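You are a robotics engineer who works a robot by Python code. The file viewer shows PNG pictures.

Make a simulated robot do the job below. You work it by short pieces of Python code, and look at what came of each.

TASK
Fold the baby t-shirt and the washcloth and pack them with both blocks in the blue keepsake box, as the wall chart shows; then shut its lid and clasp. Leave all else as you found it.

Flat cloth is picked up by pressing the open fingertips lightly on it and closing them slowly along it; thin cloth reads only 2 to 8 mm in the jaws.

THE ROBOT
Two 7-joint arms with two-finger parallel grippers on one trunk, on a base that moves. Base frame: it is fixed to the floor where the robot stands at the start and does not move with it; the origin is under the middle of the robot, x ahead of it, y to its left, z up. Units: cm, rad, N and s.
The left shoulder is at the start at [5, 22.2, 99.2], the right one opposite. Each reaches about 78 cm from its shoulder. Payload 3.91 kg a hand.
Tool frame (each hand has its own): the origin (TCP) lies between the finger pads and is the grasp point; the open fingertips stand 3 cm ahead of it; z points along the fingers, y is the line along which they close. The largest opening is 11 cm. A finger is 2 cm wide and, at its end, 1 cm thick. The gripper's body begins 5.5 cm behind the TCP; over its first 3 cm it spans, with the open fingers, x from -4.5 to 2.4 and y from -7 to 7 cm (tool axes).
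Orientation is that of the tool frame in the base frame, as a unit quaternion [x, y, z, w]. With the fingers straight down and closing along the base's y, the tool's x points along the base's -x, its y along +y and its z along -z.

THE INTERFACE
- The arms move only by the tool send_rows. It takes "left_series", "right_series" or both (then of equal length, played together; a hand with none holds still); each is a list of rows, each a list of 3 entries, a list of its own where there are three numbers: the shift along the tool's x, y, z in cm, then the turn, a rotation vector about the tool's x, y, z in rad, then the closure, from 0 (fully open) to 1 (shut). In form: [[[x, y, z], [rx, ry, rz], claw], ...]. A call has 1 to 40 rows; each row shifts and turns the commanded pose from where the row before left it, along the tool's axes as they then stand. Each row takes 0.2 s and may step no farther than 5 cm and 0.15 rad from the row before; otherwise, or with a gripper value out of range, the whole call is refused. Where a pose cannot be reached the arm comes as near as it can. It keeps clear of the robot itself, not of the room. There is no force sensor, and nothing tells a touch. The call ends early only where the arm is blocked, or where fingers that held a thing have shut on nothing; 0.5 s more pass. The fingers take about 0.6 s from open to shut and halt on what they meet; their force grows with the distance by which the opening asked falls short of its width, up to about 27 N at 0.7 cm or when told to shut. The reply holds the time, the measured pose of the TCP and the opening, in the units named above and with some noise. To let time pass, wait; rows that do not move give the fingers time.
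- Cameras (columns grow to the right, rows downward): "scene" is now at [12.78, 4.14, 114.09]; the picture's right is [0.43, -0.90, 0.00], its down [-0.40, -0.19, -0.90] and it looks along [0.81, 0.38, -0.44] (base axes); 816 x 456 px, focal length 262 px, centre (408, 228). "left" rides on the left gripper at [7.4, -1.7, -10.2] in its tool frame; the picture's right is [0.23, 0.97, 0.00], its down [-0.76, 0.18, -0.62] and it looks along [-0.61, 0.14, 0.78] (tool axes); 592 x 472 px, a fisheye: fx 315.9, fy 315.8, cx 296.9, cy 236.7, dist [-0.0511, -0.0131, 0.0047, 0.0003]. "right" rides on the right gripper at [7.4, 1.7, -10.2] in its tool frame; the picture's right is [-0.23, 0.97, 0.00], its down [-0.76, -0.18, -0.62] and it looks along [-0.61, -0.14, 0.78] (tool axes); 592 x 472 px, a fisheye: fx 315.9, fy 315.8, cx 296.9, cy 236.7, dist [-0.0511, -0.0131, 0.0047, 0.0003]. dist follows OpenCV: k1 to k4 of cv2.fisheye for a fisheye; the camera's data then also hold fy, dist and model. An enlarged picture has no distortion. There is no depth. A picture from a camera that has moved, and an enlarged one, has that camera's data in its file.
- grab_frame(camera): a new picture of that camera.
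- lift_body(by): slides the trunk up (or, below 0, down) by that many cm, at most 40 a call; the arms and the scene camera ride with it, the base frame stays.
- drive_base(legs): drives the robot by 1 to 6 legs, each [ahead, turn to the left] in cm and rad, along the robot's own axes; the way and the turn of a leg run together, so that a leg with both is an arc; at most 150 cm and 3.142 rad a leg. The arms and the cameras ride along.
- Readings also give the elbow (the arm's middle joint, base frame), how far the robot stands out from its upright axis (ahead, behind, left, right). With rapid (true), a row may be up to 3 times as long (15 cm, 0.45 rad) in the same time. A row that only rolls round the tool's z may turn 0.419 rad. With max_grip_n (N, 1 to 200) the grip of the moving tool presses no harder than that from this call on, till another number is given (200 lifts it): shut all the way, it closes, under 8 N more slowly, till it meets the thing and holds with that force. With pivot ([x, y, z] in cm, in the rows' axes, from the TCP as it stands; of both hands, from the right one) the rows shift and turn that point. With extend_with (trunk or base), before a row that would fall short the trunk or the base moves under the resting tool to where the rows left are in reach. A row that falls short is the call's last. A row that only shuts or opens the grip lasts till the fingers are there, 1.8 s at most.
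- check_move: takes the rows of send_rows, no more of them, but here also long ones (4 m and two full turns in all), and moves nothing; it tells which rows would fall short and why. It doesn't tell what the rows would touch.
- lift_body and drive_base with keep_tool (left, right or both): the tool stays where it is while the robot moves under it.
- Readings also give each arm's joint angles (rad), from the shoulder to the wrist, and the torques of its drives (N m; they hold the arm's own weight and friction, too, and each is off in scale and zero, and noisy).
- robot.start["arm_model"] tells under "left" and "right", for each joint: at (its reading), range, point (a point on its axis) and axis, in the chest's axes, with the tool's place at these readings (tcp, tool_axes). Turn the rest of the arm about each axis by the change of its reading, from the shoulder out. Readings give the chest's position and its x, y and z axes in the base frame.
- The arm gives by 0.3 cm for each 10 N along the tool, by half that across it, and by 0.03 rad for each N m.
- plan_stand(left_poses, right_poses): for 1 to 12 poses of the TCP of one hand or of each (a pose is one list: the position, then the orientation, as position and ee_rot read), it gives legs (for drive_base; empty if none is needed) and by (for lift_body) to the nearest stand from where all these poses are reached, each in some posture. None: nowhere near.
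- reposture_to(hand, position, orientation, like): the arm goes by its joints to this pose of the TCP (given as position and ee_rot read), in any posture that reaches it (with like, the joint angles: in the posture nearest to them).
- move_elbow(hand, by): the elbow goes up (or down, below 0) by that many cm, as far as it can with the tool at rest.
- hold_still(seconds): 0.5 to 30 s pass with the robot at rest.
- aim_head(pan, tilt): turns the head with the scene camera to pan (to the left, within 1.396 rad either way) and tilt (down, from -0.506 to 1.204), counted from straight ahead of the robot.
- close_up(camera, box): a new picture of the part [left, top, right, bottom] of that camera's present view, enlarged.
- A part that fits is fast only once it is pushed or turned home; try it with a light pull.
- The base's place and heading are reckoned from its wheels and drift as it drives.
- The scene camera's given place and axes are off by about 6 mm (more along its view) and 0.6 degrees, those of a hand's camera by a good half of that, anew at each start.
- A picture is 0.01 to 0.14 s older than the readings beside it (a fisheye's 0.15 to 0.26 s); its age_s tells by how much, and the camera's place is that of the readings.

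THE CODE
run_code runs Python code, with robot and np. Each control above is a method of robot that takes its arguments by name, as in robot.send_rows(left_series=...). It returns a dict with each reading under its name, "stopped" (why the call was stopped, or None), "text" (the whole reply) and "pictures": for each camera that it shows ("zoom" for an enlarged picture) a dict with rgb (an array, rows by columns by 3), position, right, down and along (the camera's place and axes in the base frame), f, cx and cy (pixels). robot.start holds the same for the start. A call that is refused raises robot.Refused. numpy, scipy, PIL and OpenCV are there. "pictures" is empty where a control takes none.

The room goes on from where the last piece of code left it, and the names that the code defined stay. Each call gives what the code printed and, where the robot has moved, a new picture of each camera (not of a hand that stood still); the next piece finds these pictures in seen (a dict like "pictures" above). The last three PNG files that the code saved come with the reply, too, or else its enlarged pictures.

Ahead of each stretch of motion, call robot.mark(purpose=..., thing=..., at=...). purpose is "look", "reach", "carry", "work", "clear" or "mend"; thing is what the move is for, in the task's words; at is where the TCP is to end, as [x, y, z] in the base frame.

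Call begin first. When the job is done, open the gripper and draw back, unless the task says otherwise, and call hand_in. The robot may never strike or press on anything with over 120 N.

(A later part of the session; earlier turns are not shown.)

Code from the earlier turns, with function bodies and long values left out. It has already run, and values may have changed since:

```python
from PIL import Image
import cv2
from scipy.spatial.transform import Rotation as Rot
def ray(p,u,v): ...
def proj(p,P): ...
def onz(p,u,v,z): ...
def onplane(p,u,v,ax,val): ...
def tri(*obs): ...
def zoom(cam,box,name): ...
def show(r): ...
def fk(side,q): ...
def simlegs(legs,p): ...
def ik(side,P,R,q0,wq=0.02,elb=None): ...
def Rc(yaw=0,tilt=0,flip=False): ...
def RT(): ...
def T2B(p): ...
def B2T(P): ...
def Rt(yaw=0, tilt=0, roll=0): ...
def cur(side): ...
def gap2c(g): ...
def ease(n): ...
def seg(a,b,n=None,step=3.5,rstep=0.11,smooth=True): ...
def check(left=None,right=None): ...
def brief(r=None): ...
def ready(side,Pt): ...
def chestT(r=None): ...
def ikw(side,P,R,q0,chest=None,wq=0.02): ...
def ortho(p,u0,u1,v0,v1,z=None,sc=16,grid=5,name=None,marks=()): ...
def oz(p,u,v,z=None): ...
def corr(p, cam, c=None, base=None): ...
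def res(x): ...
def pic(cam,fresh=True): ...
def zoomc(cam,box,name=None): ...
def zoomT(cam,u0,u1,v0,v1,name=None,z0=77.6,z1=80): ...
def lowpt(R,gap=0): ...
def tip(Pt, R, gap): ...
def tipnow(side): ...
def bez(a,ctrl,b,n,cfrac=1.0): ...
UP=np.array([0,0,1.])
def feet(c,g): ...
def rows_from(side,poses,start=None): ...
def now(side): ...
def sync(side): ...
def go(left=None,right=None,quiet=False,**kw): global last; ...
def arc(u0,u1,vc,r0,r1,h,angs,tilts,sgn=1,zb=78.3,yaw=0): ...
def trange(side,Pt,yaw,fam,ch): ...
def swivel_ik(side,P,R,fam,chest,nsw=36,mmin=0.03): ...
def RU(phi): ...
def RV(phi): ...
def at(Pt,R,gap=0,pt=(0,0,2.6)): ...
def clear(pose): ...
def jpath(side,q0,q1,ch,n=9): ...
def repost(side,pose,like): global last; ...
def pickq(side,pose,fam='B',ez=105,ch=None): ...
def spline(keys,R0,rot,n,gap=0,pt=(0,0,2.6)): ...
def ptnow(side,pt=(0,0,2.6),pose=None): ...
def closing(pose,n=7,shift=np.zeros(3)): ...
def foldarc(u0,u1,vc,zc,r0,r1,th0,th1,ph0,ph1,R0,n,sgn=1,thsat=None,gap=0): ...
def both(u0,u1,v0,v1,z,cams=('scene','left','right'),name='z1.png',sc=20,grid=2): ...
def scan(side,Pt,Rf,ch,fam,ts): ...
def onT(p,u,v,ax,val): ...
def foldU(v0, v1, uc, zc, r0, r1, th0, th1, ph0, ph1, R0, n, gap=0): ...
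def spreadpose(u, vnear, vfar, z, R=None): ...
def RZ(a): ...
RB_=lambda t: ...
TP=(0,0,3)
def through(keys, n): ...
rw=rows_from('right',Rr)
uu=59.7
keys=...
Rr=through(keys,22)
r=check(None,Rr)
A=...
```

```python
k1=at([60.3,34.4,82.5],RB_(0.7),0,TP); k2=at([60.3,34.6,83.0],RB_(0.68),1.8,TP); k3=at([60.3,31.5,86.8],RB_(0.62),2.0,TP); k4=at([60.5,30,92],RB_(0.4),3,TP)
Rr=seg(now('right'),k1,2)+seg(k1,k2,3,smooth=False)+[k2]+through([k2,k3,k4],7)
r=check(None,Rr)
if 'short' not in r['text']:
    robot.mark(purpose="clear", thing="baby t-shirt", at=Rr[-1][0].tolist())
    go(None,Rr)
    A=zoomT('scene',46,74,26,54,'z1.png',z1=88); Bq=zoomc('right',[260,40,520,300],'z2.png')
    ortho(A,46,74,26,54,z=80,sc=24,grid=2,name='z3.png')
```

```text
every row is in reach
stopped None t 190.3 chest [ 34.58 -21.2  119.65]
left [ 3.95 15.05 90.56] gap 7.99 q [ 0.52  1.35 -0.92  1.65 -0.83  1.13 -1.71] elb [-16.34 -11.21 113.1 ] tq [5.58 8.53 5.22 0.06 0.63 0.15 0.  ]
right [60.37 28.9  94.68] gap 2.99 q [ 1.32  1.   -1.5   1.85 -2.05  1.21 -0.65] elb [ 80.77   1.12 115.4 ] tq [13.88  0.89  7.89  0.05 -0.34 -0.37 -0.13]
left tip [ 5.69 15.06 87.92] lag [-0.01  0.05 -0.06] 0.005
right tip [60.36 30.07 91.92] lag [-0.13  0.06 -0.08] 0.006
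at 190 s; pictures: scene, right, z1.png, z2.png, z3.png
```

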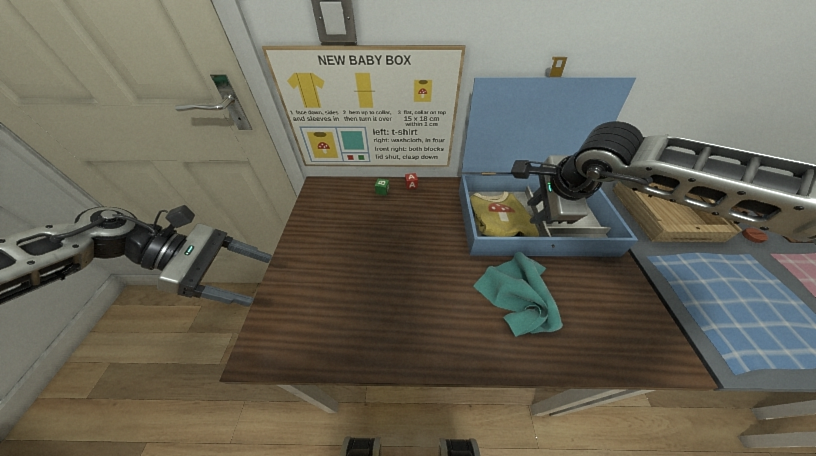

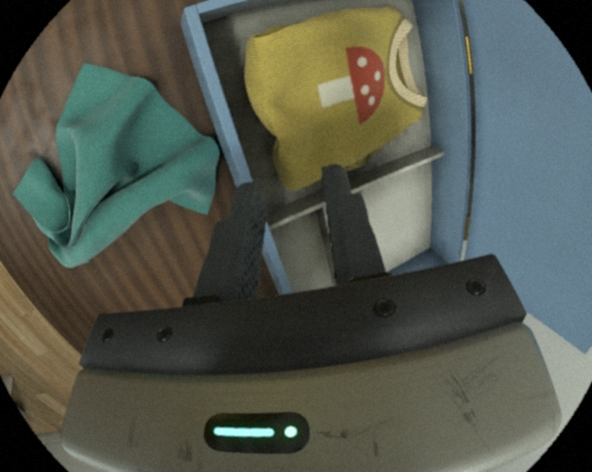

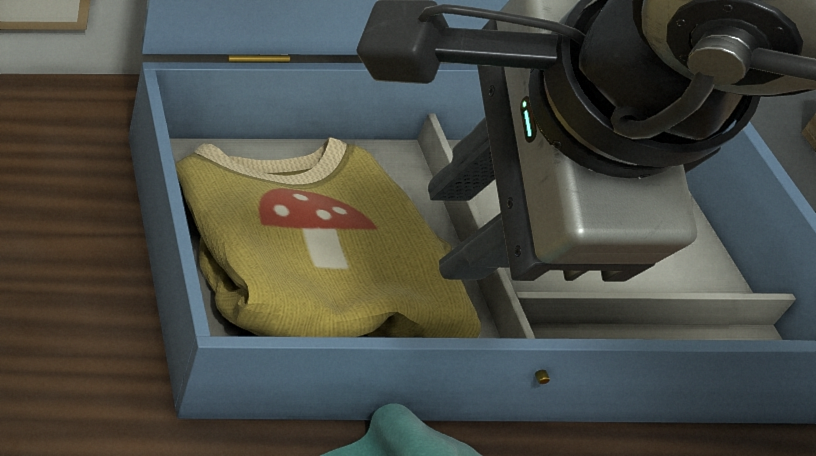

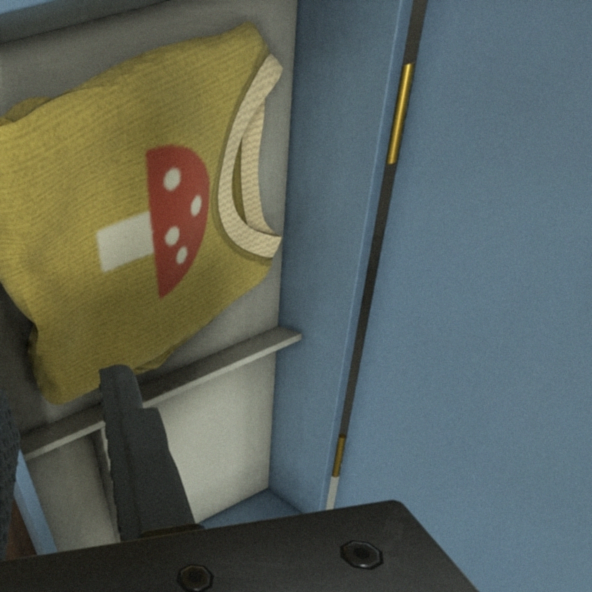

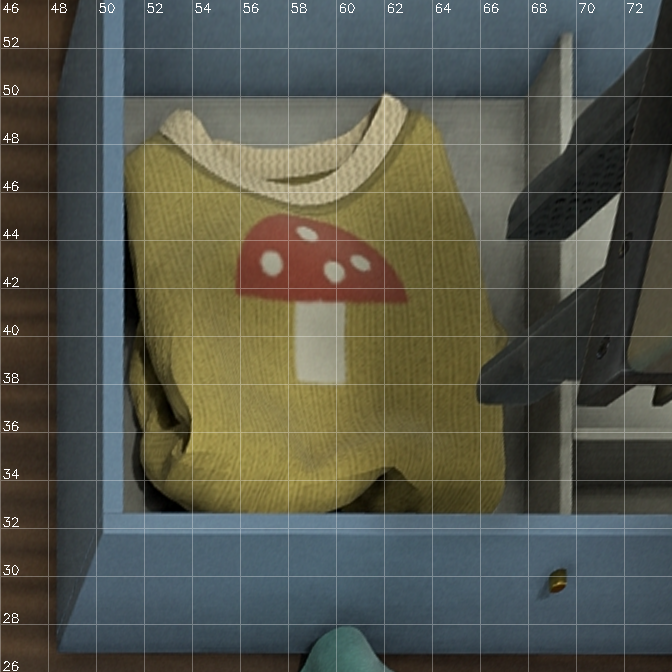

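```python
Bq=zoomc('right',[215,0,455,215],'z2.png'); A=zoomT('scene',49,70,29,53,'z1.png',z0=78,z1=83)
ortho(Bq,46,74,26,54,z=80,sc=24,grid=2,name='z3.png')
```

```text
at 190 s; pictures: z2.png, z1.png, z3.png
```

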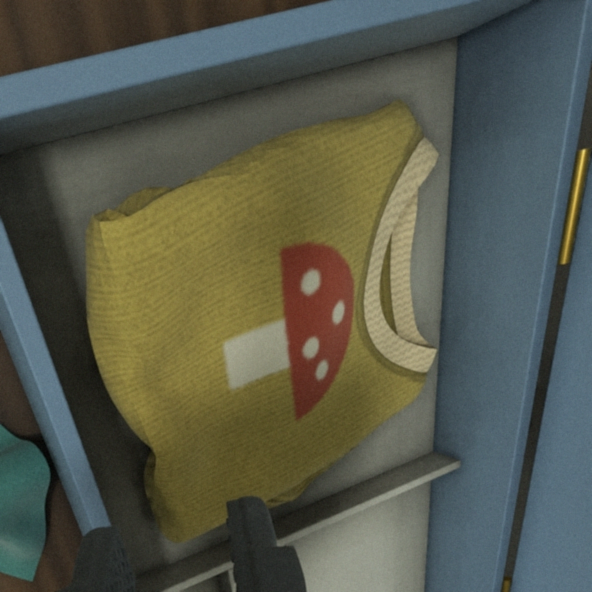

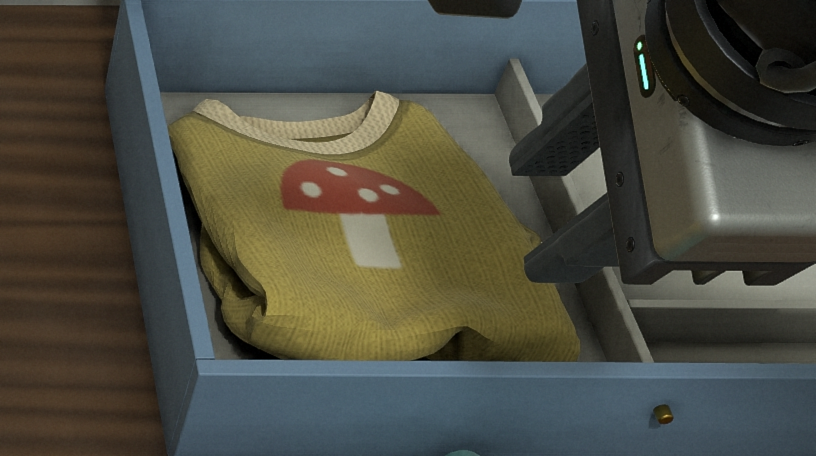

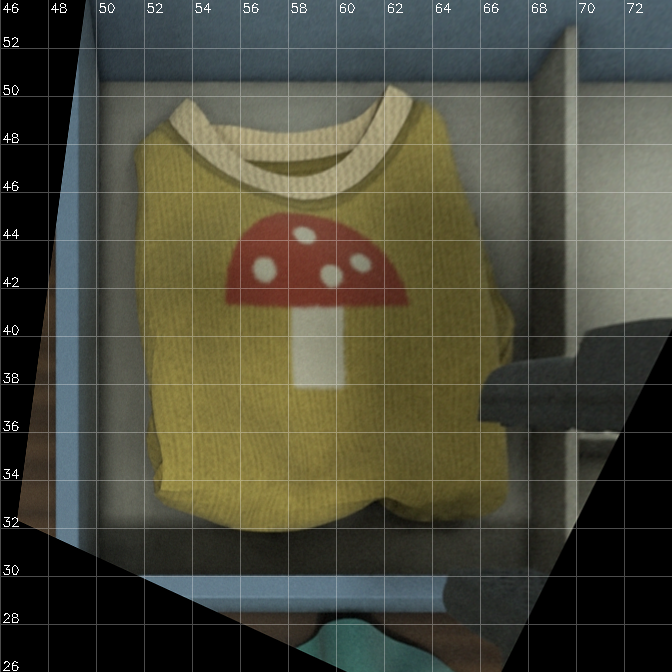

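```python
for n,ob in dict(tipL=[(A,209,99),(Bq,438,155)],tipR=[(A,377,91),(Bq,437,349)],dot1=[(A,311,190),(Bq,310,281)],dot2=[(A,337,171),(Bq,338,312)],dot4=[(A,390,189),(Bq,321,370)],capL=[(A,283,208),(Bq,281,249)],capR=[(A,440,213),(Bq,297,420)],
                 stemL=[(A,358,266),(Bq,223,343)],stemR=[(A,402,268),(Bq,230,389)],cornerL=[(A,266,316),(Bq,100,220)],notch=[(A,467,326),(Bq,153,452)],shL=[(A,169,126),(Bq,398,101)]).items():
    X,e=tri(*ob); print(n,B2T(X),e)
# plane sweep for the height of the top
def heightmap(p1,p2,u0,u1,v0,v1,zs,sc=12,win=25):
    best=None
    g=lambda p,z:(lambda a:(a-cv2.GaussianBlur(a,(0,0),5)))(np.log(ortho(p,u0,u1,v0,v1,z=z,sc=sc,grid=0).astype(np.float32).mean(2)+5))
    S=[]
    for z in zs:
        a,b=g(p1,z),g(p2,z); f=lambda x:cv2.GaussianBlur(x,(0,0),win/3)
        S.append(f(a*b)/np.sqrt(f(a*a)*f(b*b)+1e-12))
    S=np.array(S); return np.array(zs)[S.argmax(0)],S.max(0)
```

```text
tipL [53.89 50.62 79.06] [0.12, 0.12]
tipR [62.79 51.77 78.57] [0.09, 0.09]
dot1 [56.91 42.13 80.86] [0.07, 0.07]
dot2 [58.63 43.9  80.36] [0.05, 0.05]
dot4 [61.02 42.95 80.08] [0.01, 0.01]
capL [55.34 40.75 81.03] [0.04, 0.04]
capR [62.92 41.2  80.24] [0.04, 0.04]
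stemL [58.19 37.62 80.51] [0.04, 0.04]
stemR [60.26 37.69 80.3 ] [0.01, 0.01]
cornerL [52.75 32.88 82.57] [0.07, 0.07]
notch [61.13 32.61 82.25] [0.06, 0.06]
shL [51.58 48.39 79.09] [0.0, 0.0]
at 190 s; pictures: none, as the robot has not moved
```

```python
RS=Rt(0.05,0.33)
k0=tip([59.8,35.6,85.5],RS,7.5); k1=tip([59.8,35.3,80.0],RS,7.5); k2=tip([59.7,32.8,79.9],Rt(-0.05,0.33),7.5)
Rr=through([now('right'),tip([60,34,89],RZ(.5)@RS,6),k0],16)+seg(k0,k1,6)
r=check(None,Rr+seg(k1,k2,5))
if 'short' not in r['text']:
    robot.mark(purpose="work", thing="baby t-shirt", at=k2[0].tolist())
    go(None,Rr,quiet=True)
    A0=zoomT('scene',49,70,29,53,z0=78,z1=83); B0=pic('right')
    go(None,seg(k1,k2,6))
    A=zoomT('scene',49,70,29,53,z0=78,z1=83); B1=pic('right')
    Image.fromarray(np.vstack([A0['rgb'],A['rgb']])).save('z1.png')
    ims=[]
    for p in (B0,B1): ortho(p,48,72,28,54,z=80,sc=22,grid=2,name='/tmp/t.bmp'); ims.append(np.array(Image.open('/tmp/t.bmp')))
    Image.fromarray(np.hstack(ims)).save('z2.png')
```

```text
every row is in reach
stopped None t 196.8 chest [ 34.57 -21.21 119.58]
left [ 3.95 15.04 90.57] gap 7.99 q [ 0.52  1.35 -0.92  1.65 -0.83  1.13 -1.71] elb [-16.34 -11.21 113.1 ] tq [5.56 8.11 5.27 0.09 0.63 0.16 0.04]
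right [59.51 32.83 83.01] gap 7.49 q [ 1.08  0.75 -1.44  1.43 -2.15  1.09  0.84] elb [ 75.66   4.31 108.9 ] tq [15.69  1.27  6.91  0.29 -0.16 -0.07 -0.14]
left tip [ 5.69 15.05 87.93] lag [-0.01  0.04 -0.05] 0.005
right tip [59.51 32.84 79.85] lag [-0.19  0.05 -0.05] 0.003
at 197 s; pictures: scene, right, z1.png, z2.png
```

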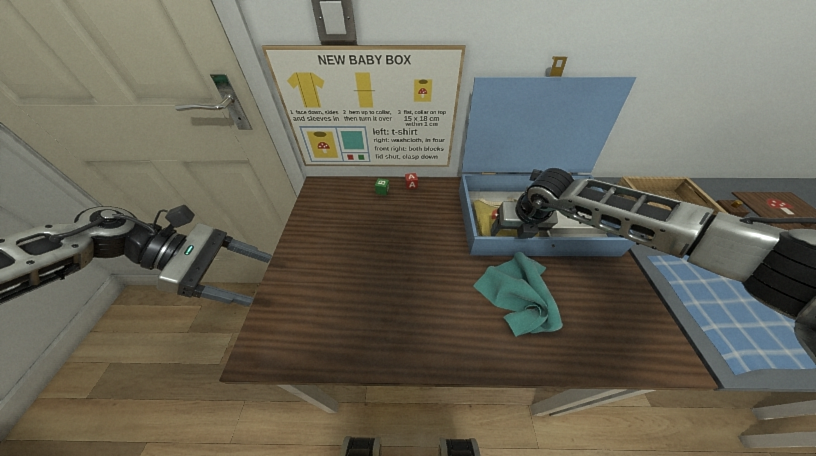

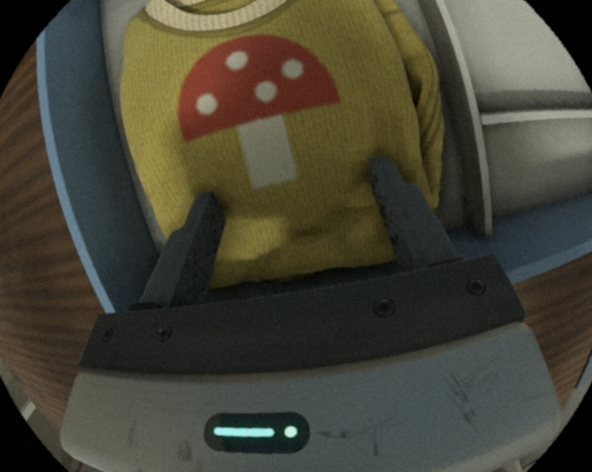

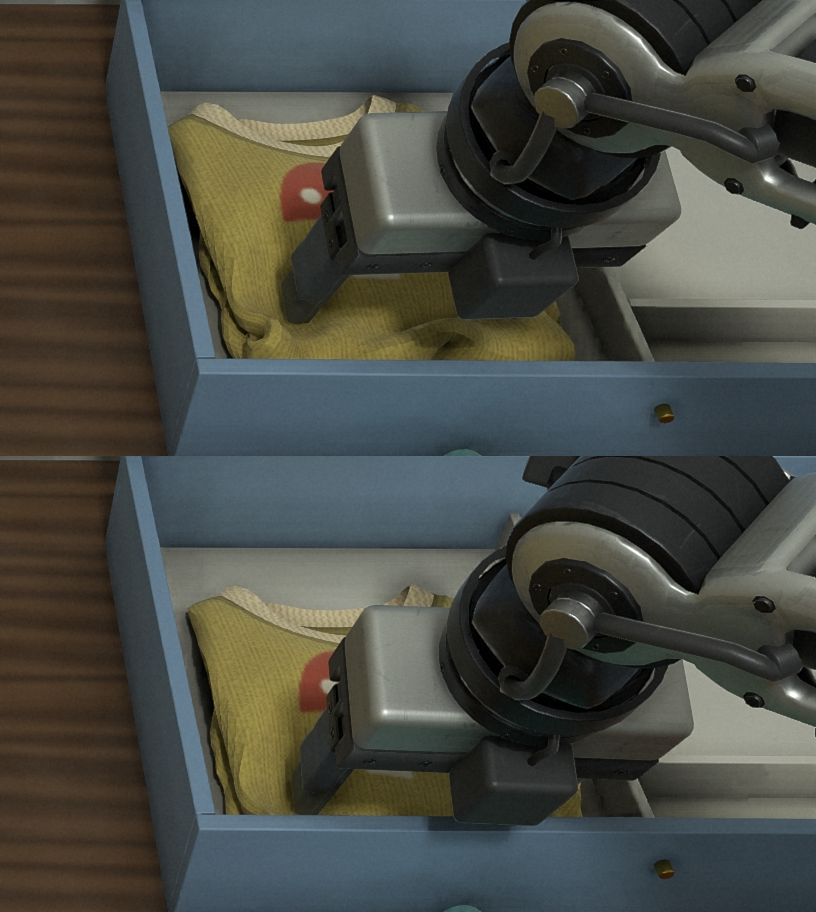

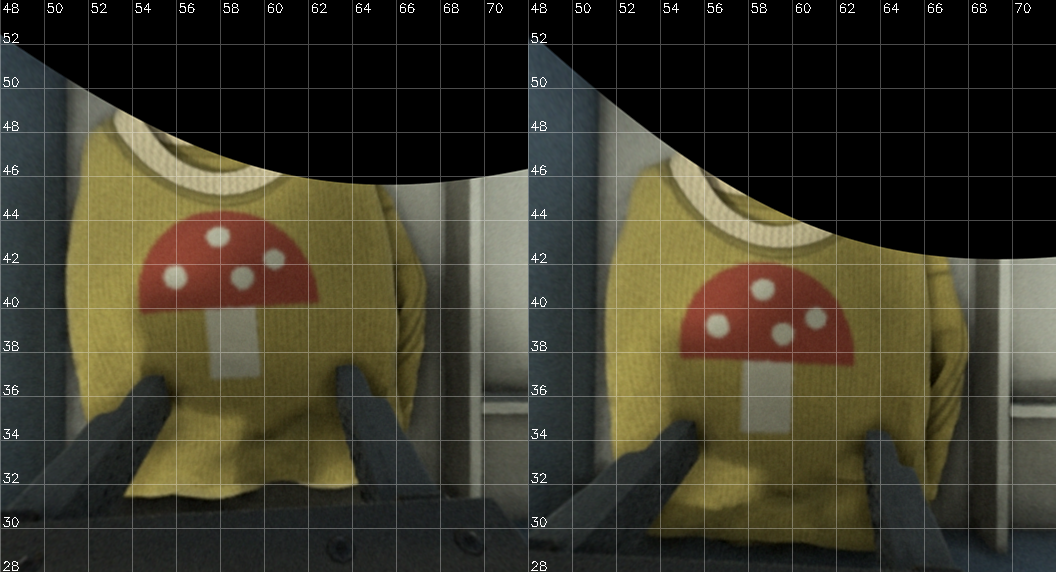

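```python
k3=tip([59.5,36.0,79.9],Rt(-0.02,0.33),7.5); k4=tip([59,34.5,85.5],Rt(0,0.3),5)
Rr=seg(now('right'),k3,6)+bez(k3,[k3[0]+UP*4],k4,5)
robot.mark(purpose="mend", thing="baby t-shirt", at=k3[0].tolist())
go(None,Rr)
A=zoomT('scene',49,70,29,53,'z1.png',z0=78,z1=83); Bq=zoomc('right',[110,0,470,300],'z2.png')
pl=zoomc('left',[0,0,200,120],'z3.png')
```

```text
stopped None t 199.4 chest [ 34.58 -21.2  119.58]
left [ 3.96 15.04 90.57] gap 7.99 q [ 0.52  1.35 -0.92  1.65 -0.83  1.13 -1.71] elb [-16.34 -11.21 113.1 ] tq [ 5.69  8.07  5.35 -0.07  0.61  0.15  0.03]
right [58.87 34.53 88.62] gap 5.04 q [ 1.2   0.74 -1.43  1.43 -2.03  1.19  0.74] elb [ 75.42   5.69 111.4 ] tq [17.96  0.72  7.87 -0.15 -0.13 -0.19 -0.14]
left tip [ 5.7  15.05 87.93] lag [-0.    0.04 -0.05] 0.005
right tip [58.87 34.48 85.46] lag [-0.13 -0.04 -0.04] 0.006
at 199 s; pictures: scene, right, z1.png, z2.png, z3.png
```

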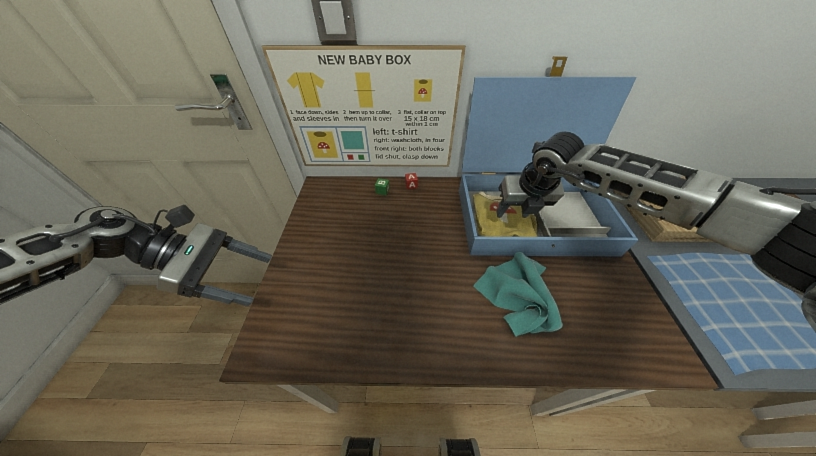

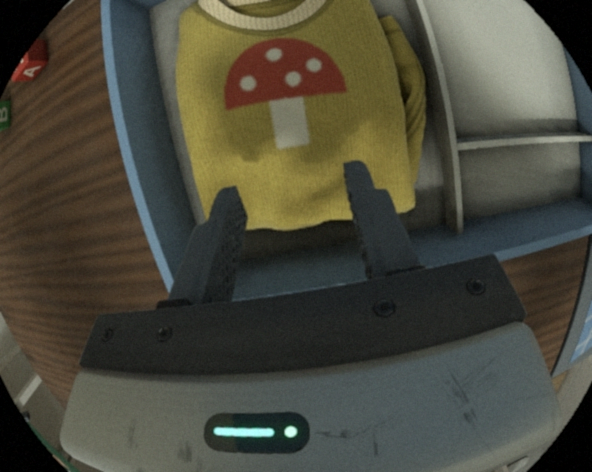

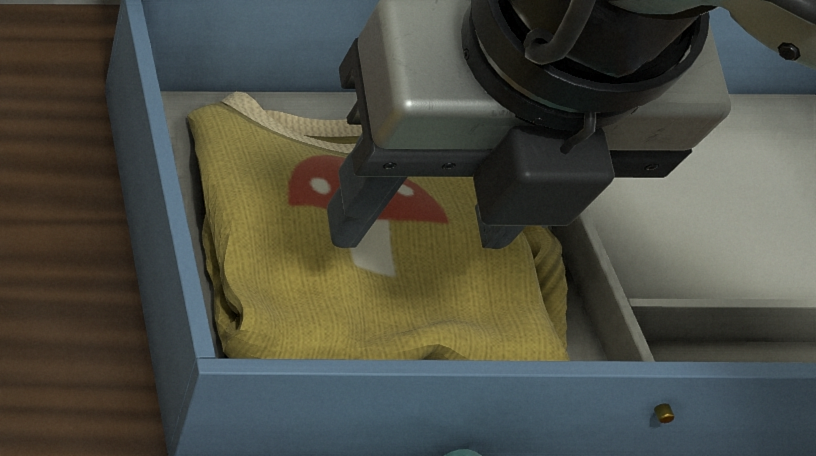

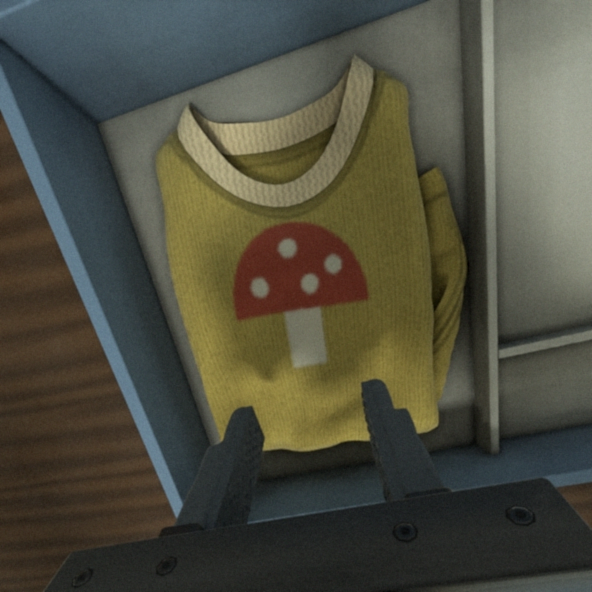

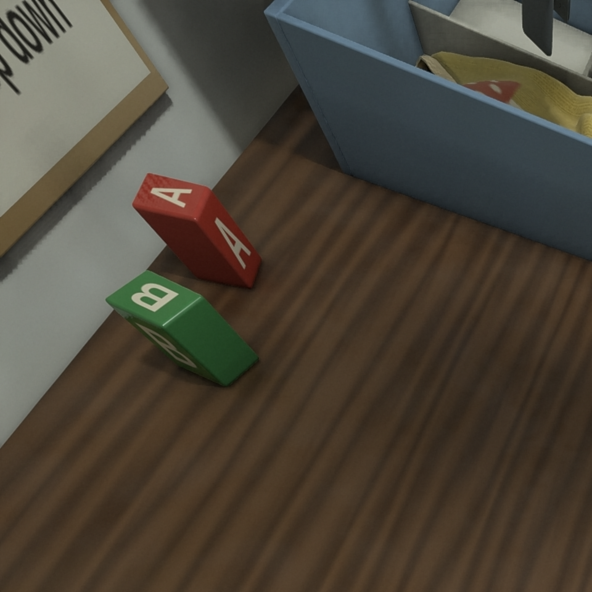

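```python
print('cam',B2T(Bq['position']))
for n,ob in dict(tipL=[(A,240,92),(Bq,190,102)],shL=[(A,188,116),(Bq,157,150)],dot1=[(A,321,186),(Bq,260,287)],capL=[(A,289,204),(Bq,237,320)],capR=[(A,448,223),(Bq,369,299)],stemR=[(A,396,277),(Bq,326,363)]).items():
    X,e=tri(*ob); print(n,B2T(X),e)
for n,uv,zs_ in [('tipR',(356,55),(78.6,79.2)),('shR',(407,84),(78.6,79.2)),('hemR',(440,167),(78.6,79.2)),('bulge',(467,255),(78.6,79.2)),('cornerR',(439,428),(79.5,81)),('nose',(290,451),(80,81,82)),('nose2',(345,442),(80,81,82)),('left',(175,285),(79.5,80.5)),('left2',(213,440),(80,81)),('wallfoot',(100,123),(78.2,)),('front foot',(380,462),(78.2,))]:
    print(n,[oz(Bq,*uv,z)[:2] for z in zs_])
ims=[]
for p in (A,Bq): ortho(p,48,72,28,54,z=80,sc=22,grid=2,name='/tmp/t.bmp'); ims.append(np.array(Image.open('/tmp/t.bmp')))
Image.fromarray(np.hstack(ims)).save('z2.png')
```

```text
cam [ 60.75  38.54 100.37]
tipL [55.54 51.04 79.04] [0.07, 0.07]
shL [52.84 50.01 78.35] [0.1, 0.1]
dot1 [57.18 41.72 81.41] [0.02, 0.02]
capL [55.45 40.43 81.51] [0.01, 0.01]
capR [62.8  39.93 80.8 ] [0.07, 0.07]
stemR [59.81 37.02 80.35] [0.0, 0.0]
tipR [array([64.13, 50.89]), array([64.03, 50.55])]
shR [array([66.42, 49.21]), array([66.26, 48.92])]
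hemR [array([67.75, 45.5 ]), array([67.56, 45.31])]
bulge [array([68.94, 41.06]), array([68.72, 40.99])]
cornerR [array([66.36, 31.23]), array([65.96, 31.75])]
nose [array([56.14, 31.73]), array([56.37, 32.06]), array([56.59, 32.4 ])]
nose2 [array([60.02, 31.64]), array([60.05, 31.98]), array([60.09, 32.32])]
left [array([51.74, 43.33]), array([52.17, 43.1 ])]
left2 [array([50.99, 33.57]), array([51.47, 33.82])]
wallfoot [array([50.02, 52.06])]
front foot [array([62.25, 28.95])]
at 199 s; pictures: z2.png
```

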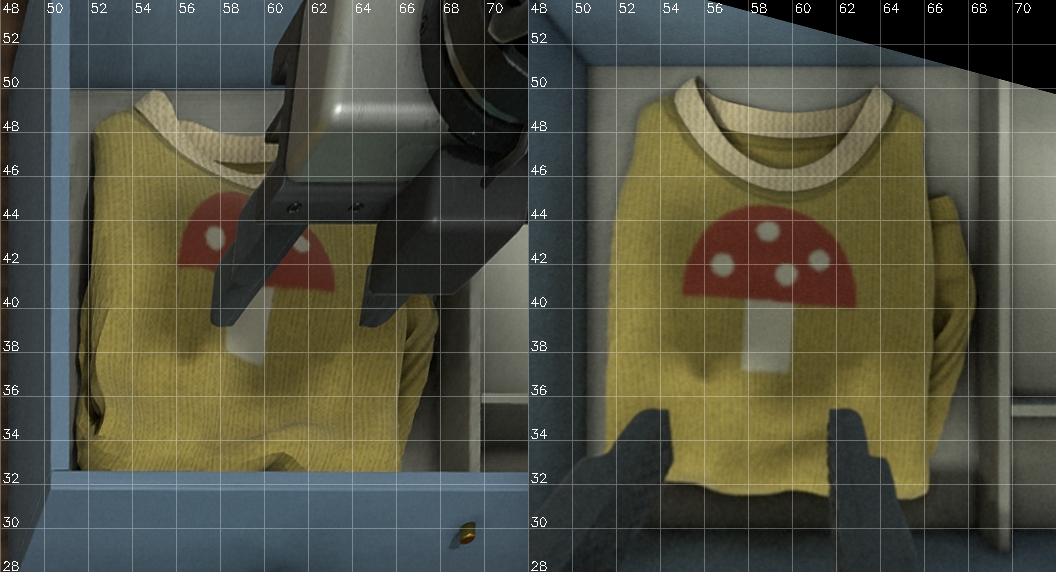

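```python
RS=Rt(-0.03,0.25)
k1=tip([58.8,34.6,79.75],RS,4.6)
robot.mark(purpose="mend", thing="baby t-shirt", at=k1[0].tolist())
Rr=seg(now('right'),k1,6)
go(None,Rr+closing(k1,7))
Bq=zoomc('right',[110,0,470,300],'z2.png'); A=zoomT('scene',49,70,29,53,'z1.png',z0=78,z1=83)
```

```text
stopped None t 208.7 chest [ 34.57 -21.2  119.58]
left [ 3.95 15.04 90.56] gap 7.99 q [ 0.52  1.35 -0.92  1.66 -0.83  1.13 -1.71] elb [-16.34 -11.21 113.1 ] tq [ 5.6   8.02  5.28 -0.2   0.64  0.16  0.02]
right [58.65 34.77 82.82] gap 0.58 q [ 1.12  0.65 -1.45  1.25 -2.03  1.12  0.7 ] elb [ 73.16   6.42 109.  ] tq [17.38  1.53  6.62  0.17 -0.12 -0.13 -0.14]
left tip [ 5.69 15.05 87.92] lag [-0.01  0.04 -0.06] 0.005
right tip [58.63 34.54 79.67] lag [-0.16 -0.06 -0.08] 0.009
at 209 s; pictures: scene, right, z2.png, z1.png
```

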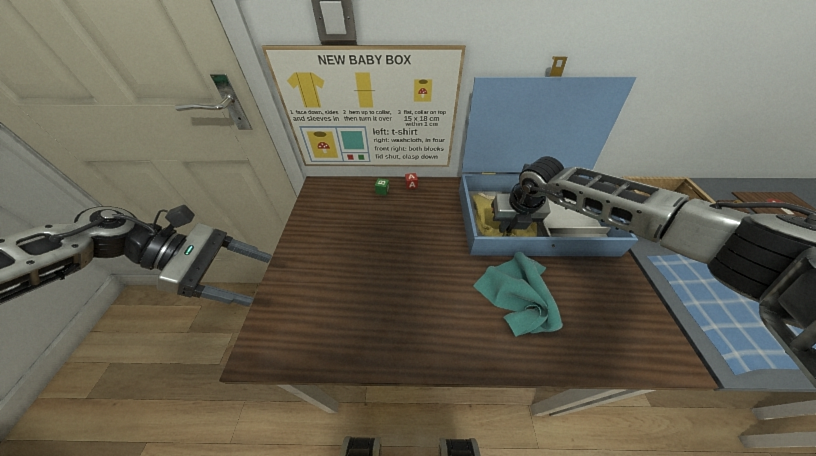

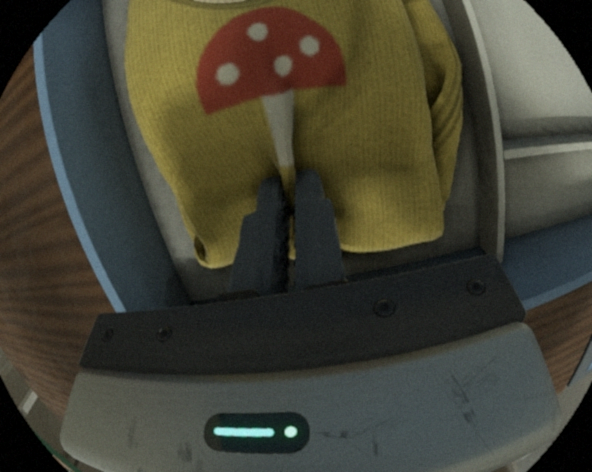

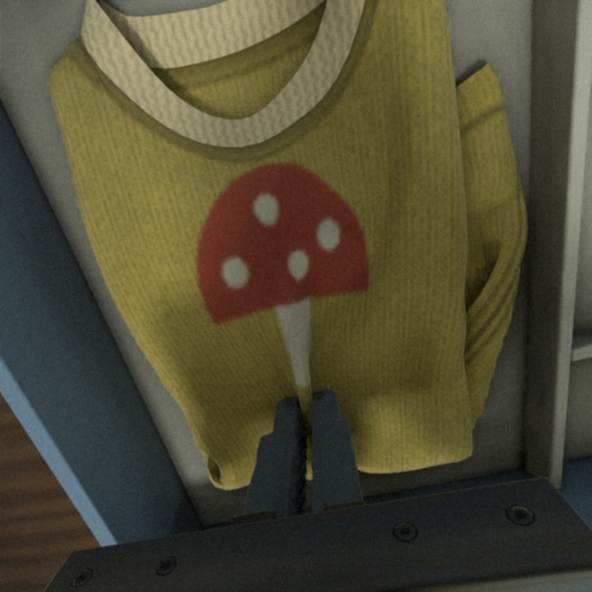

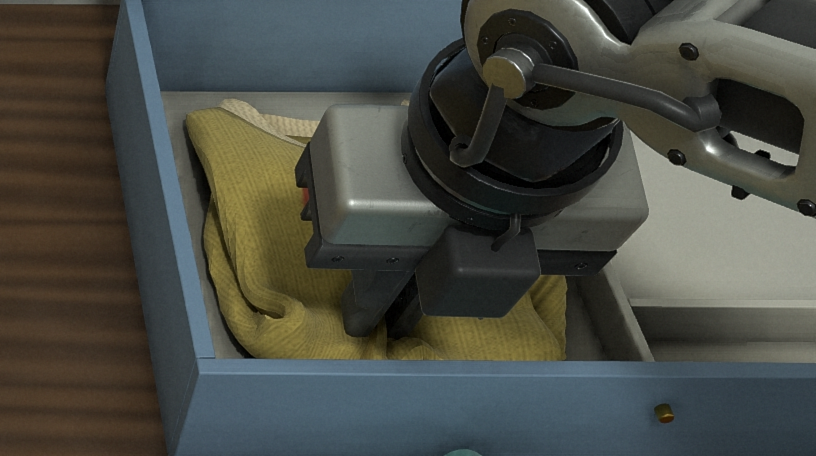

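```python
print('before hem',oz(Bq,487,62,78.9),'dot2',oz(Bq,266,209,81),'cornerR',oz(Bq,471,457,80),'cornerL',oz(Bq,220,487,81.5))
k2=tip([59.1,31.9,81.6],Rt(-0.03,0.25),0)
robot.mark(purpose="mend", thing="baby t-shirt", at=k2[0].tolist())
go(None,bez(now('right'),[tip([58.9,34,81.6],RS,0)[0]],k2,8))
Bq=zoomc('right',[110,0,470,300],'z2.png'); A=zoomT('scene',49,70,29,53,'z1.png',z0=78,z1=83)
ortho(Bq,48,72,28,54,z=79,sc=22,grid=2,name='z3.png')
```

```text
before hem [67.34 45.6  78.9 ] dot2 [59.13 43.16 81.  ] cornerR [65.77 31.52 80.  ] cornerL [53.71 33.3  81.5 ]
stopped None t 210.7 chest [ 34.57 -21.2  119.58]
left [ 3.95 15.05 90.56] gap 7.99 q [ 0.52  1.35 -0.92  1.65 -0.83  1.13 -1.71] elb [-16.34 -11.21 113.1 ] tq [ 5.53  7.93  5.16 -0.17  0.63  0.16  0.04]
right [58.97 32.13 84.66] gap 0.58 q [ 1.13  0.75 -1.44  1.44 -2.05  1.17  0.78] elb [ 75.55   4.9  109.9 ] tq [16.41  1.64  7.42  0.38 -0.1  -0.22 -0.24]
left tip [ 5.69 15.06 87.92] lag [-0.01  0.05 -0.06] 0.005
right tip [58.95 31.89 81.51] lag [-0.14 -0.   -0.09] 0.009
at 211 s; pictures: scene, right, z2.png, z1.png, z3.png
```

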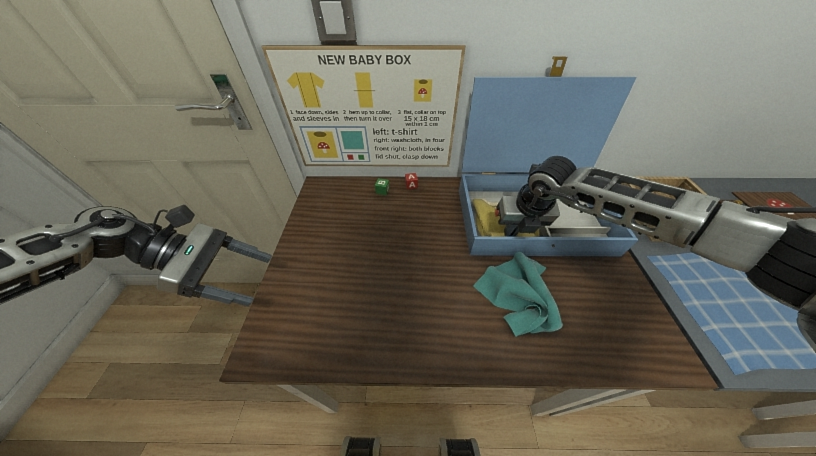

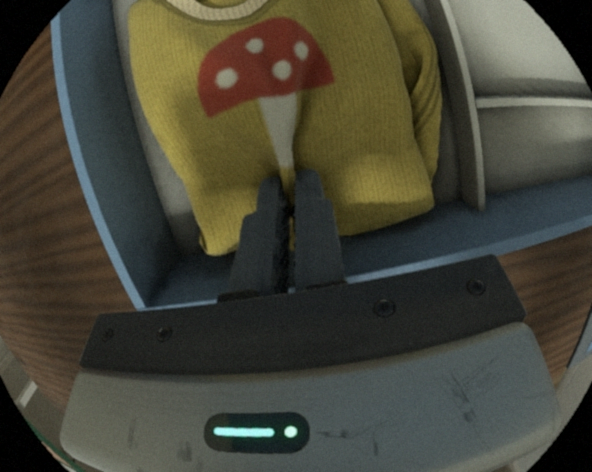

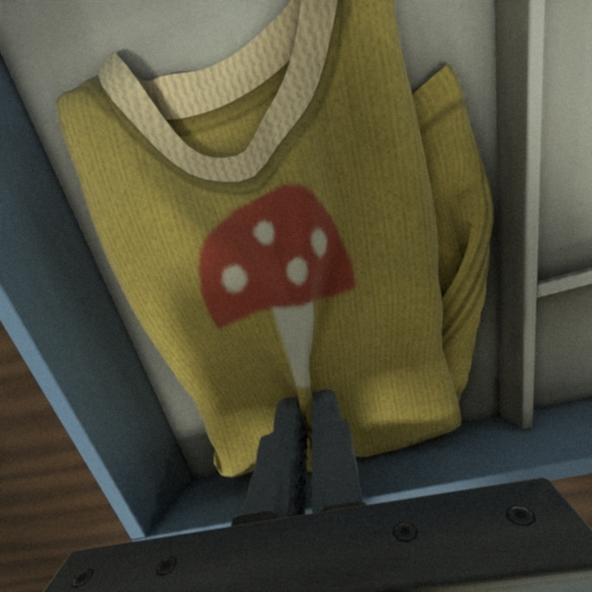

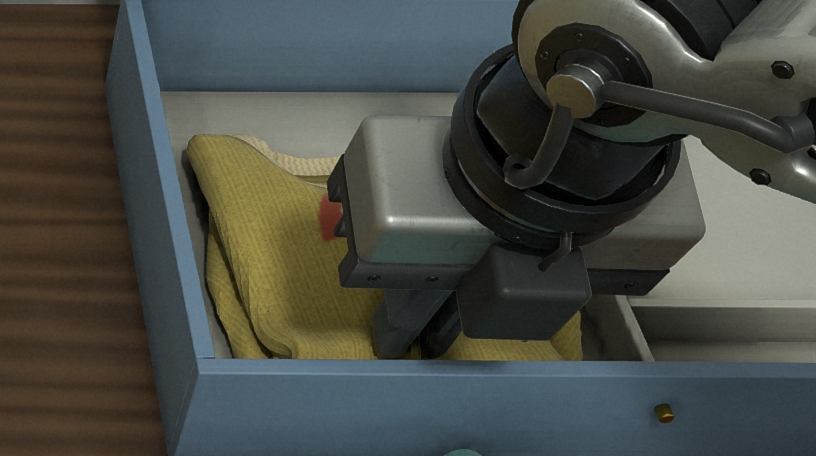

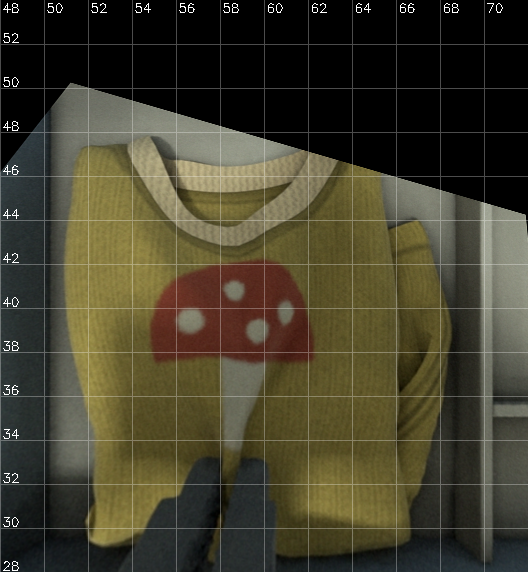

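```python
ka=tip([59.3,31.9,79.4],RS,0); kb=tip([59.6,35.0,79.3],RS,0)
go(None,seg(now('right'),ka,3)+seg(ka,kb,6),quiet=True)
Bq=zoomc('right',[110,0,470,300]); ortho(Bq,48,72,28,54,z=79,sc=22,grid=2,name='/tmp/t.bmp'); i0=np.array(Image.open('/tmp/t.bmp'))
kc=tip([59.9,31.7,81.0],Rt(-0.03,0.3),0)
go(None,bez(kb,[tip([59.7,34.3,81.2],RS,0)[0]],kc,9))
Bq=zoomc('right',[110,0,470,300],'z2.png'); A=zoomT('scene',49,70,29,53,'z1.png',z0=78,z1=83)
ortho(Bq,48,72,28,54,z=79,sc=22,grid=2,name='/tmp/t.bmp'); Image.fromarray(np.hstack([i0,np.array(Image.open('/tmp/t.bmp'))])).save('z3.png')
```

```text
stopped None t 214.9 chest [ 34.58 -21.2  119.58]
left [ 3.95 15.04 90.57] gap 7.99 q [ 0.52  1.35 -0.92  1.65 -0.83  1.13 -1.71] elb [-16.34 -11.21 113.1 ] tq [5.64 8.07 5.34 0.   0.6  0.13 0.04]
right [59.79 31.77 84.11] gap 0.58 q [ 1.1   0.79 -1.44  1.49 -2.11  1.12  0.82] elb [ 76.43   3.93 109.6 ] tq [16.12  1.89  7.26  0.07 -0.18 -0.14 -0.14]
left tip [ 5.69 15.05 87.93] lag [-0.01  0.04 -0.05] 0.005
right tip [59.79 31.7  80.95] lag [-0.11 -0.   -0.05] 0.001
at 215 s; pictures: scene, right, z2.png, z1.png, z3.png
```

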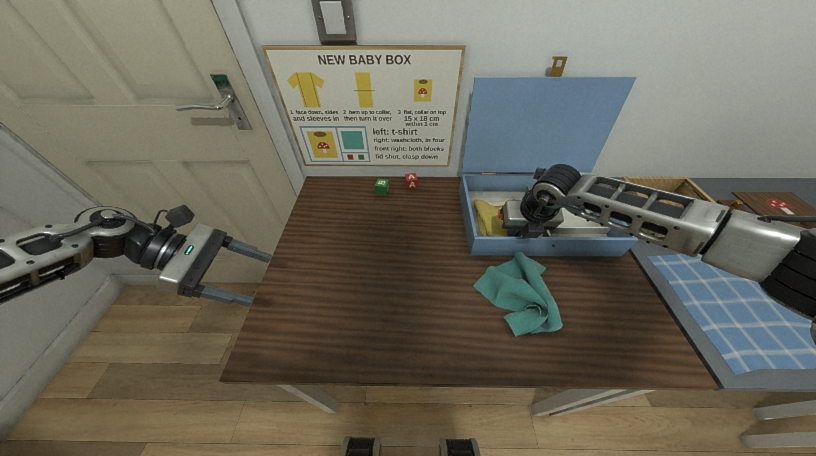

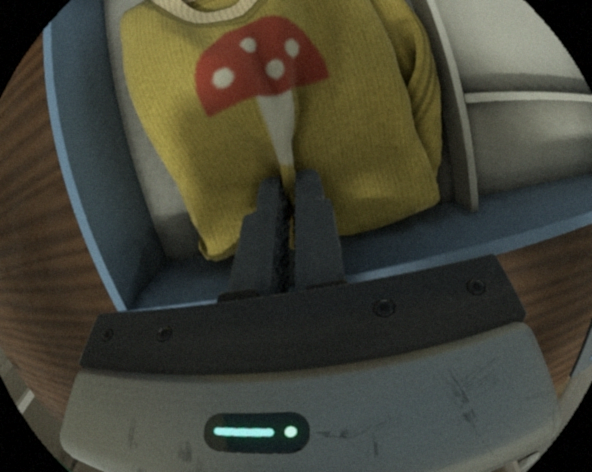

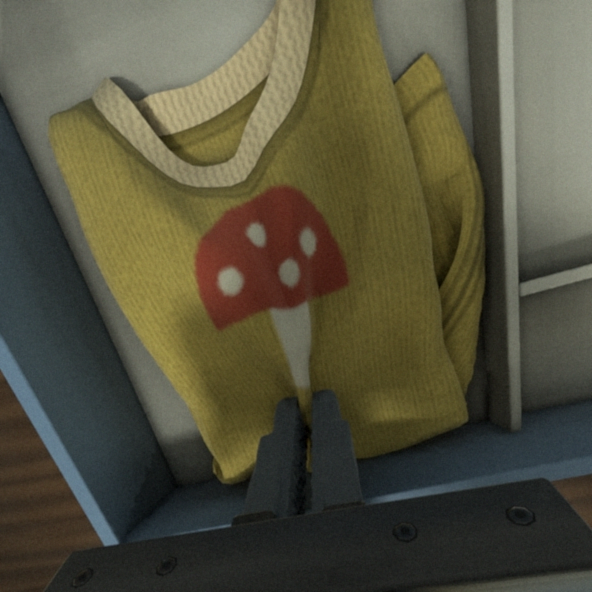

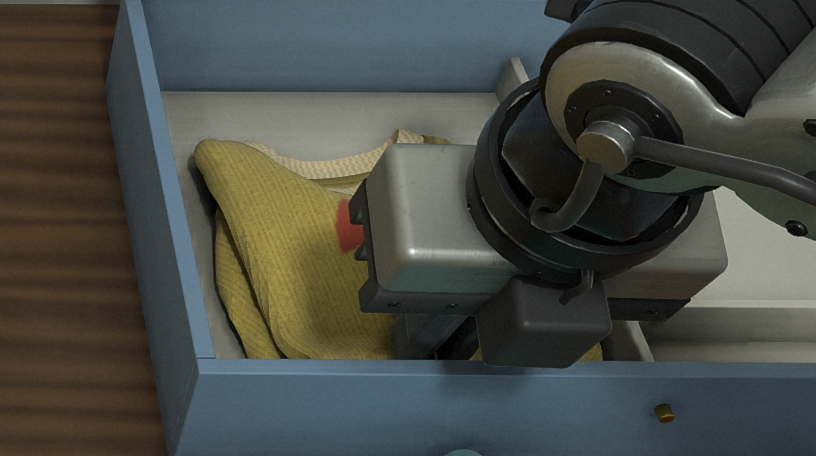

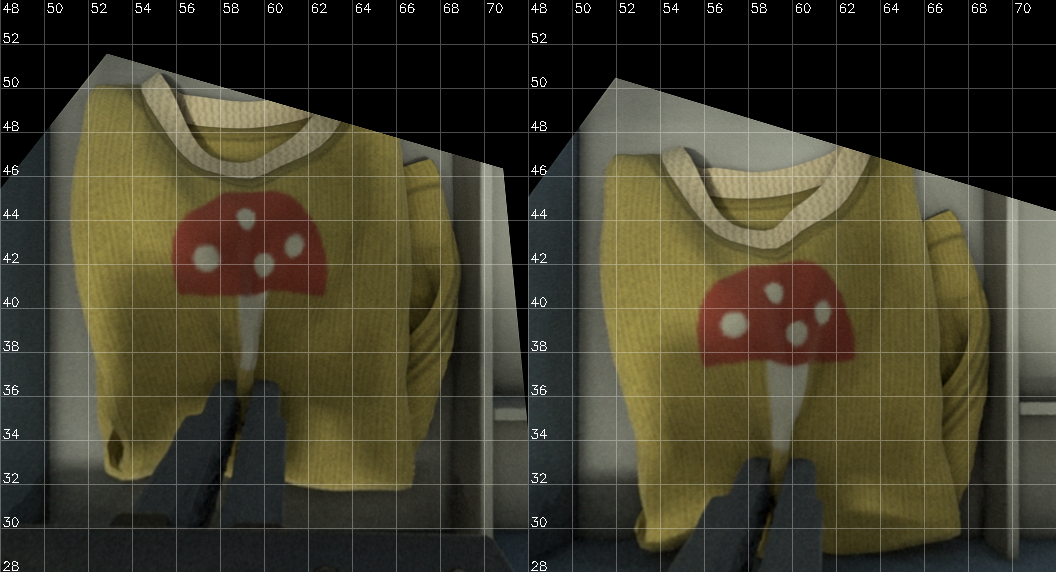

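```python
RS=Rt(-0.03,0.22)
ka=tip([59.9,31.9,79.25],RS,0); kb=tip([60.0,33.6,79.2],RS,0); kc=tip([60.0,33.6,79.2],RS,6.2); kd=tip([60,33.5,86],Rt(0,0.35),6.5)
go(None,seg(now('right'),ka,3)+seg(ka,kb,3)+seg(kb,kc,7,smooth=False)+[kc]+seg(kc,kd,5))
def topview(name='z2.png',z=79.5):
    global Bq,A
    Bq=zoomc('right',[110,0,470,300],name); A=zoomT('scene',49,70,29,53,'z1.png',z0=78,z1=83)
    ims=[]
    for p in (A,Bq): ortho(p,48,72,28,54,z=z,sc=22,grid=2,name='/tmp/t.bmp'); ims.append(np.array(Image.open('/tmp/t.bmp')))
    Image.fromarray(np.hstack(ims)).save('z3.png'); print('cam',B2T(Bq['position']))
topview()
```

```text
stopped None t 219.2 chest [ 34.57 -21.2  119.6 ]
left [ 3.95 15.04 90.56] gap 7.99 q [ 0.52  1.35 -0.92  1.65 -0.83  1.13 -1.71] elb [-16.34 -11.21 113.1 ] tq [ 5.76  7.94  5.22  0.05  0.59  0.14 -0.01]
right [59.85 33.34 89.16] gap 6.37 q [ 1.18  0.82 -1.42  1.54 -2.07  1.17  0.79] elb [ 77.2    4.17 111.7 ] tq [16.84  1.47  7.72 -0.12 -0.18 -0.24 -0.16]
left tip [ 5.69 15.05 87.92] lag [-0.01  0.04 -0.06] 0.005
right tip [59.83 33.43 86.  ] lag [-0.15 -0.07 -0.  ] 0.005
cam [ 61.76  36.81 101.07]
at 219 s; pictures: scene, right, z2.png, z1.png, z3.png
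```

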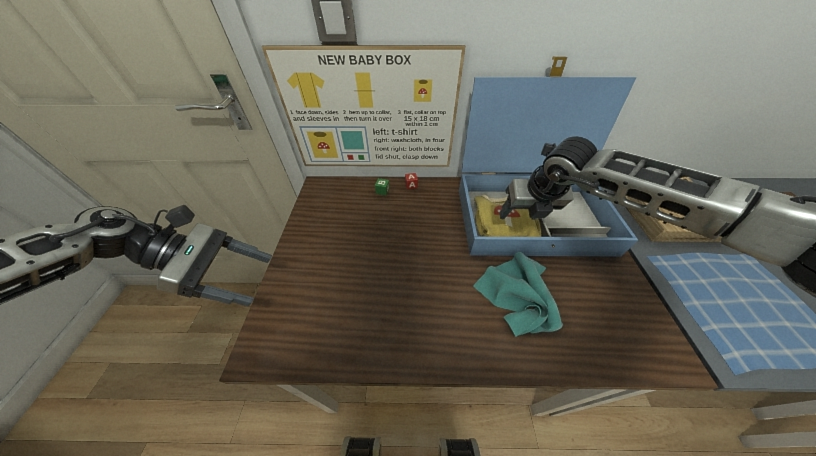

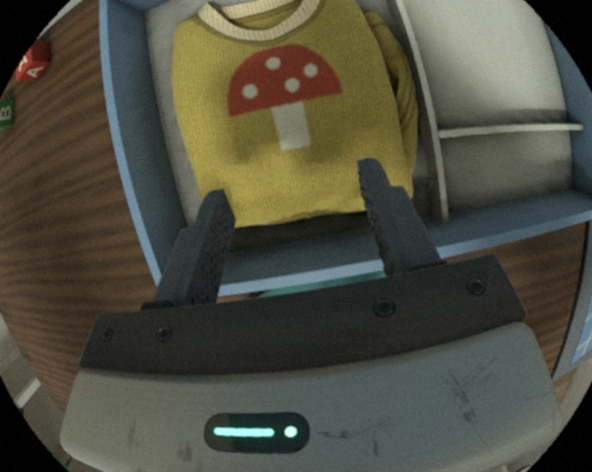

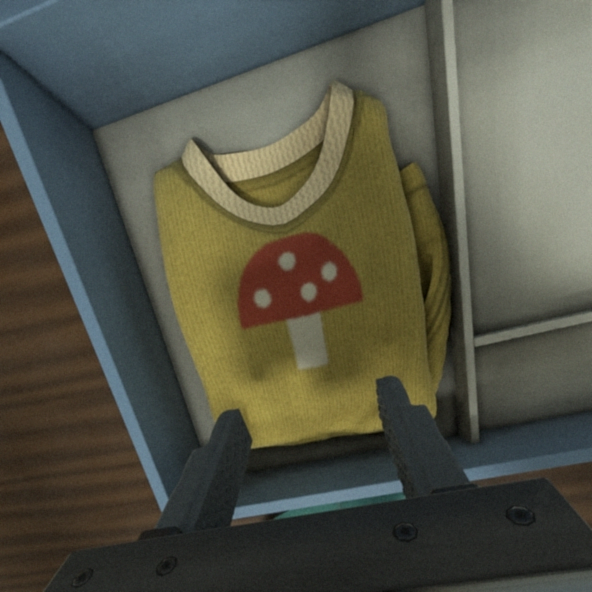

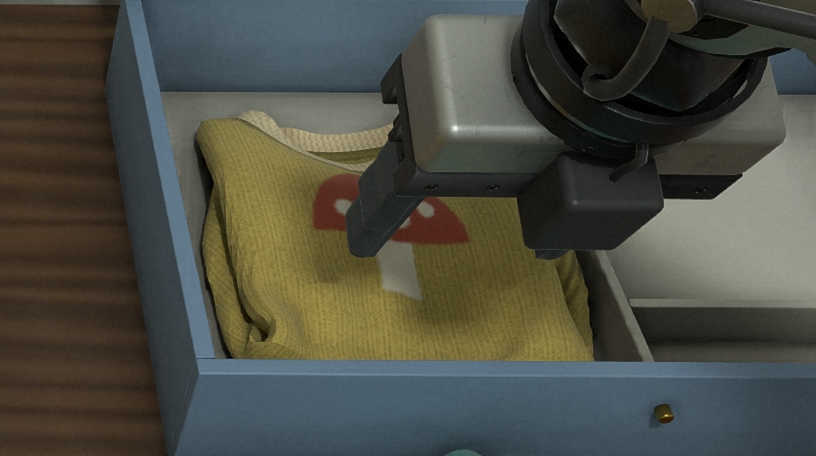

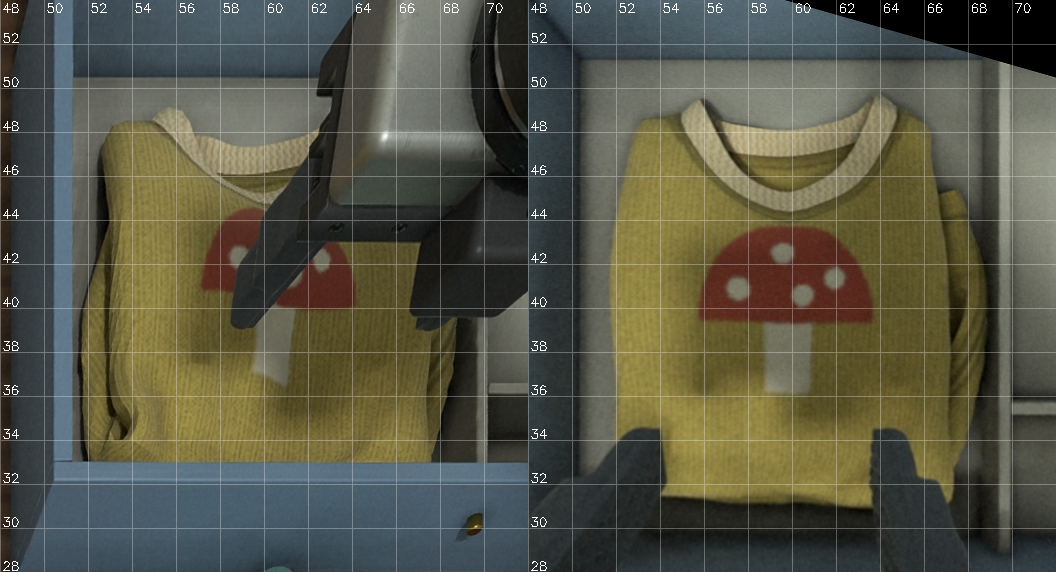

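```python
RS=Rt(0,0.35)
ka=tip([61.0,39.2,84],RS,6.4); kb=tip([61.0,39.4,79.35],RS,6.4); kc=tip([63.3,39.7,79.35],RS,6.4); kd=tip([61,35,87],Rt(0,0.4),6.4)
Rr=bez(now('right'),[ka[0]],kb,8)+seg(kb,kc,6)+[kc]+bez(kc,[kc[0]+UP*6],kd,6)
r=check(None,Rr)
if 'short' not in r['text']:
    robot.mark(purpose="mend", thing="baby t-shirt", at=kc[0].tolist())
    go(None,Rr); topview()
```

```text
every row is in reach
stopped None t 224.0 chest [ 34.57 -21.19 119.6 ]
left [ 3.95 15.05 90.56] gap 7.99 q [ 0.52  1.35 -0.92  1.65 -0.83  1.13 -1.71] elb [-16.34 -11.21 113.1 ] tq [ 5.65  7.89  5.28 -0.01  0.61  0.16  0.02]
right [60.86 34.76 90.13] gap 6.37 q [ 1.18  0.83 -1.39  1.51 -2.09  1.14  0.75] elb [ 77.33   3.99 111.8 ] tq [16.33  1.28  7.87 -0.28 -0.15 -0.42 -0.2 ]
left tip [ 5.69 15.06 87.92] lag [-0.01  0.05 -0.06] 0.005
right tip [60.86 35.   86.98] lag [-0.14  0.01 -0.02] 0.004
cam [ 62.74  37.66 102.2 ]
at 224 s; pictures: scene, right, z2.png, z1.png, z3.png
```

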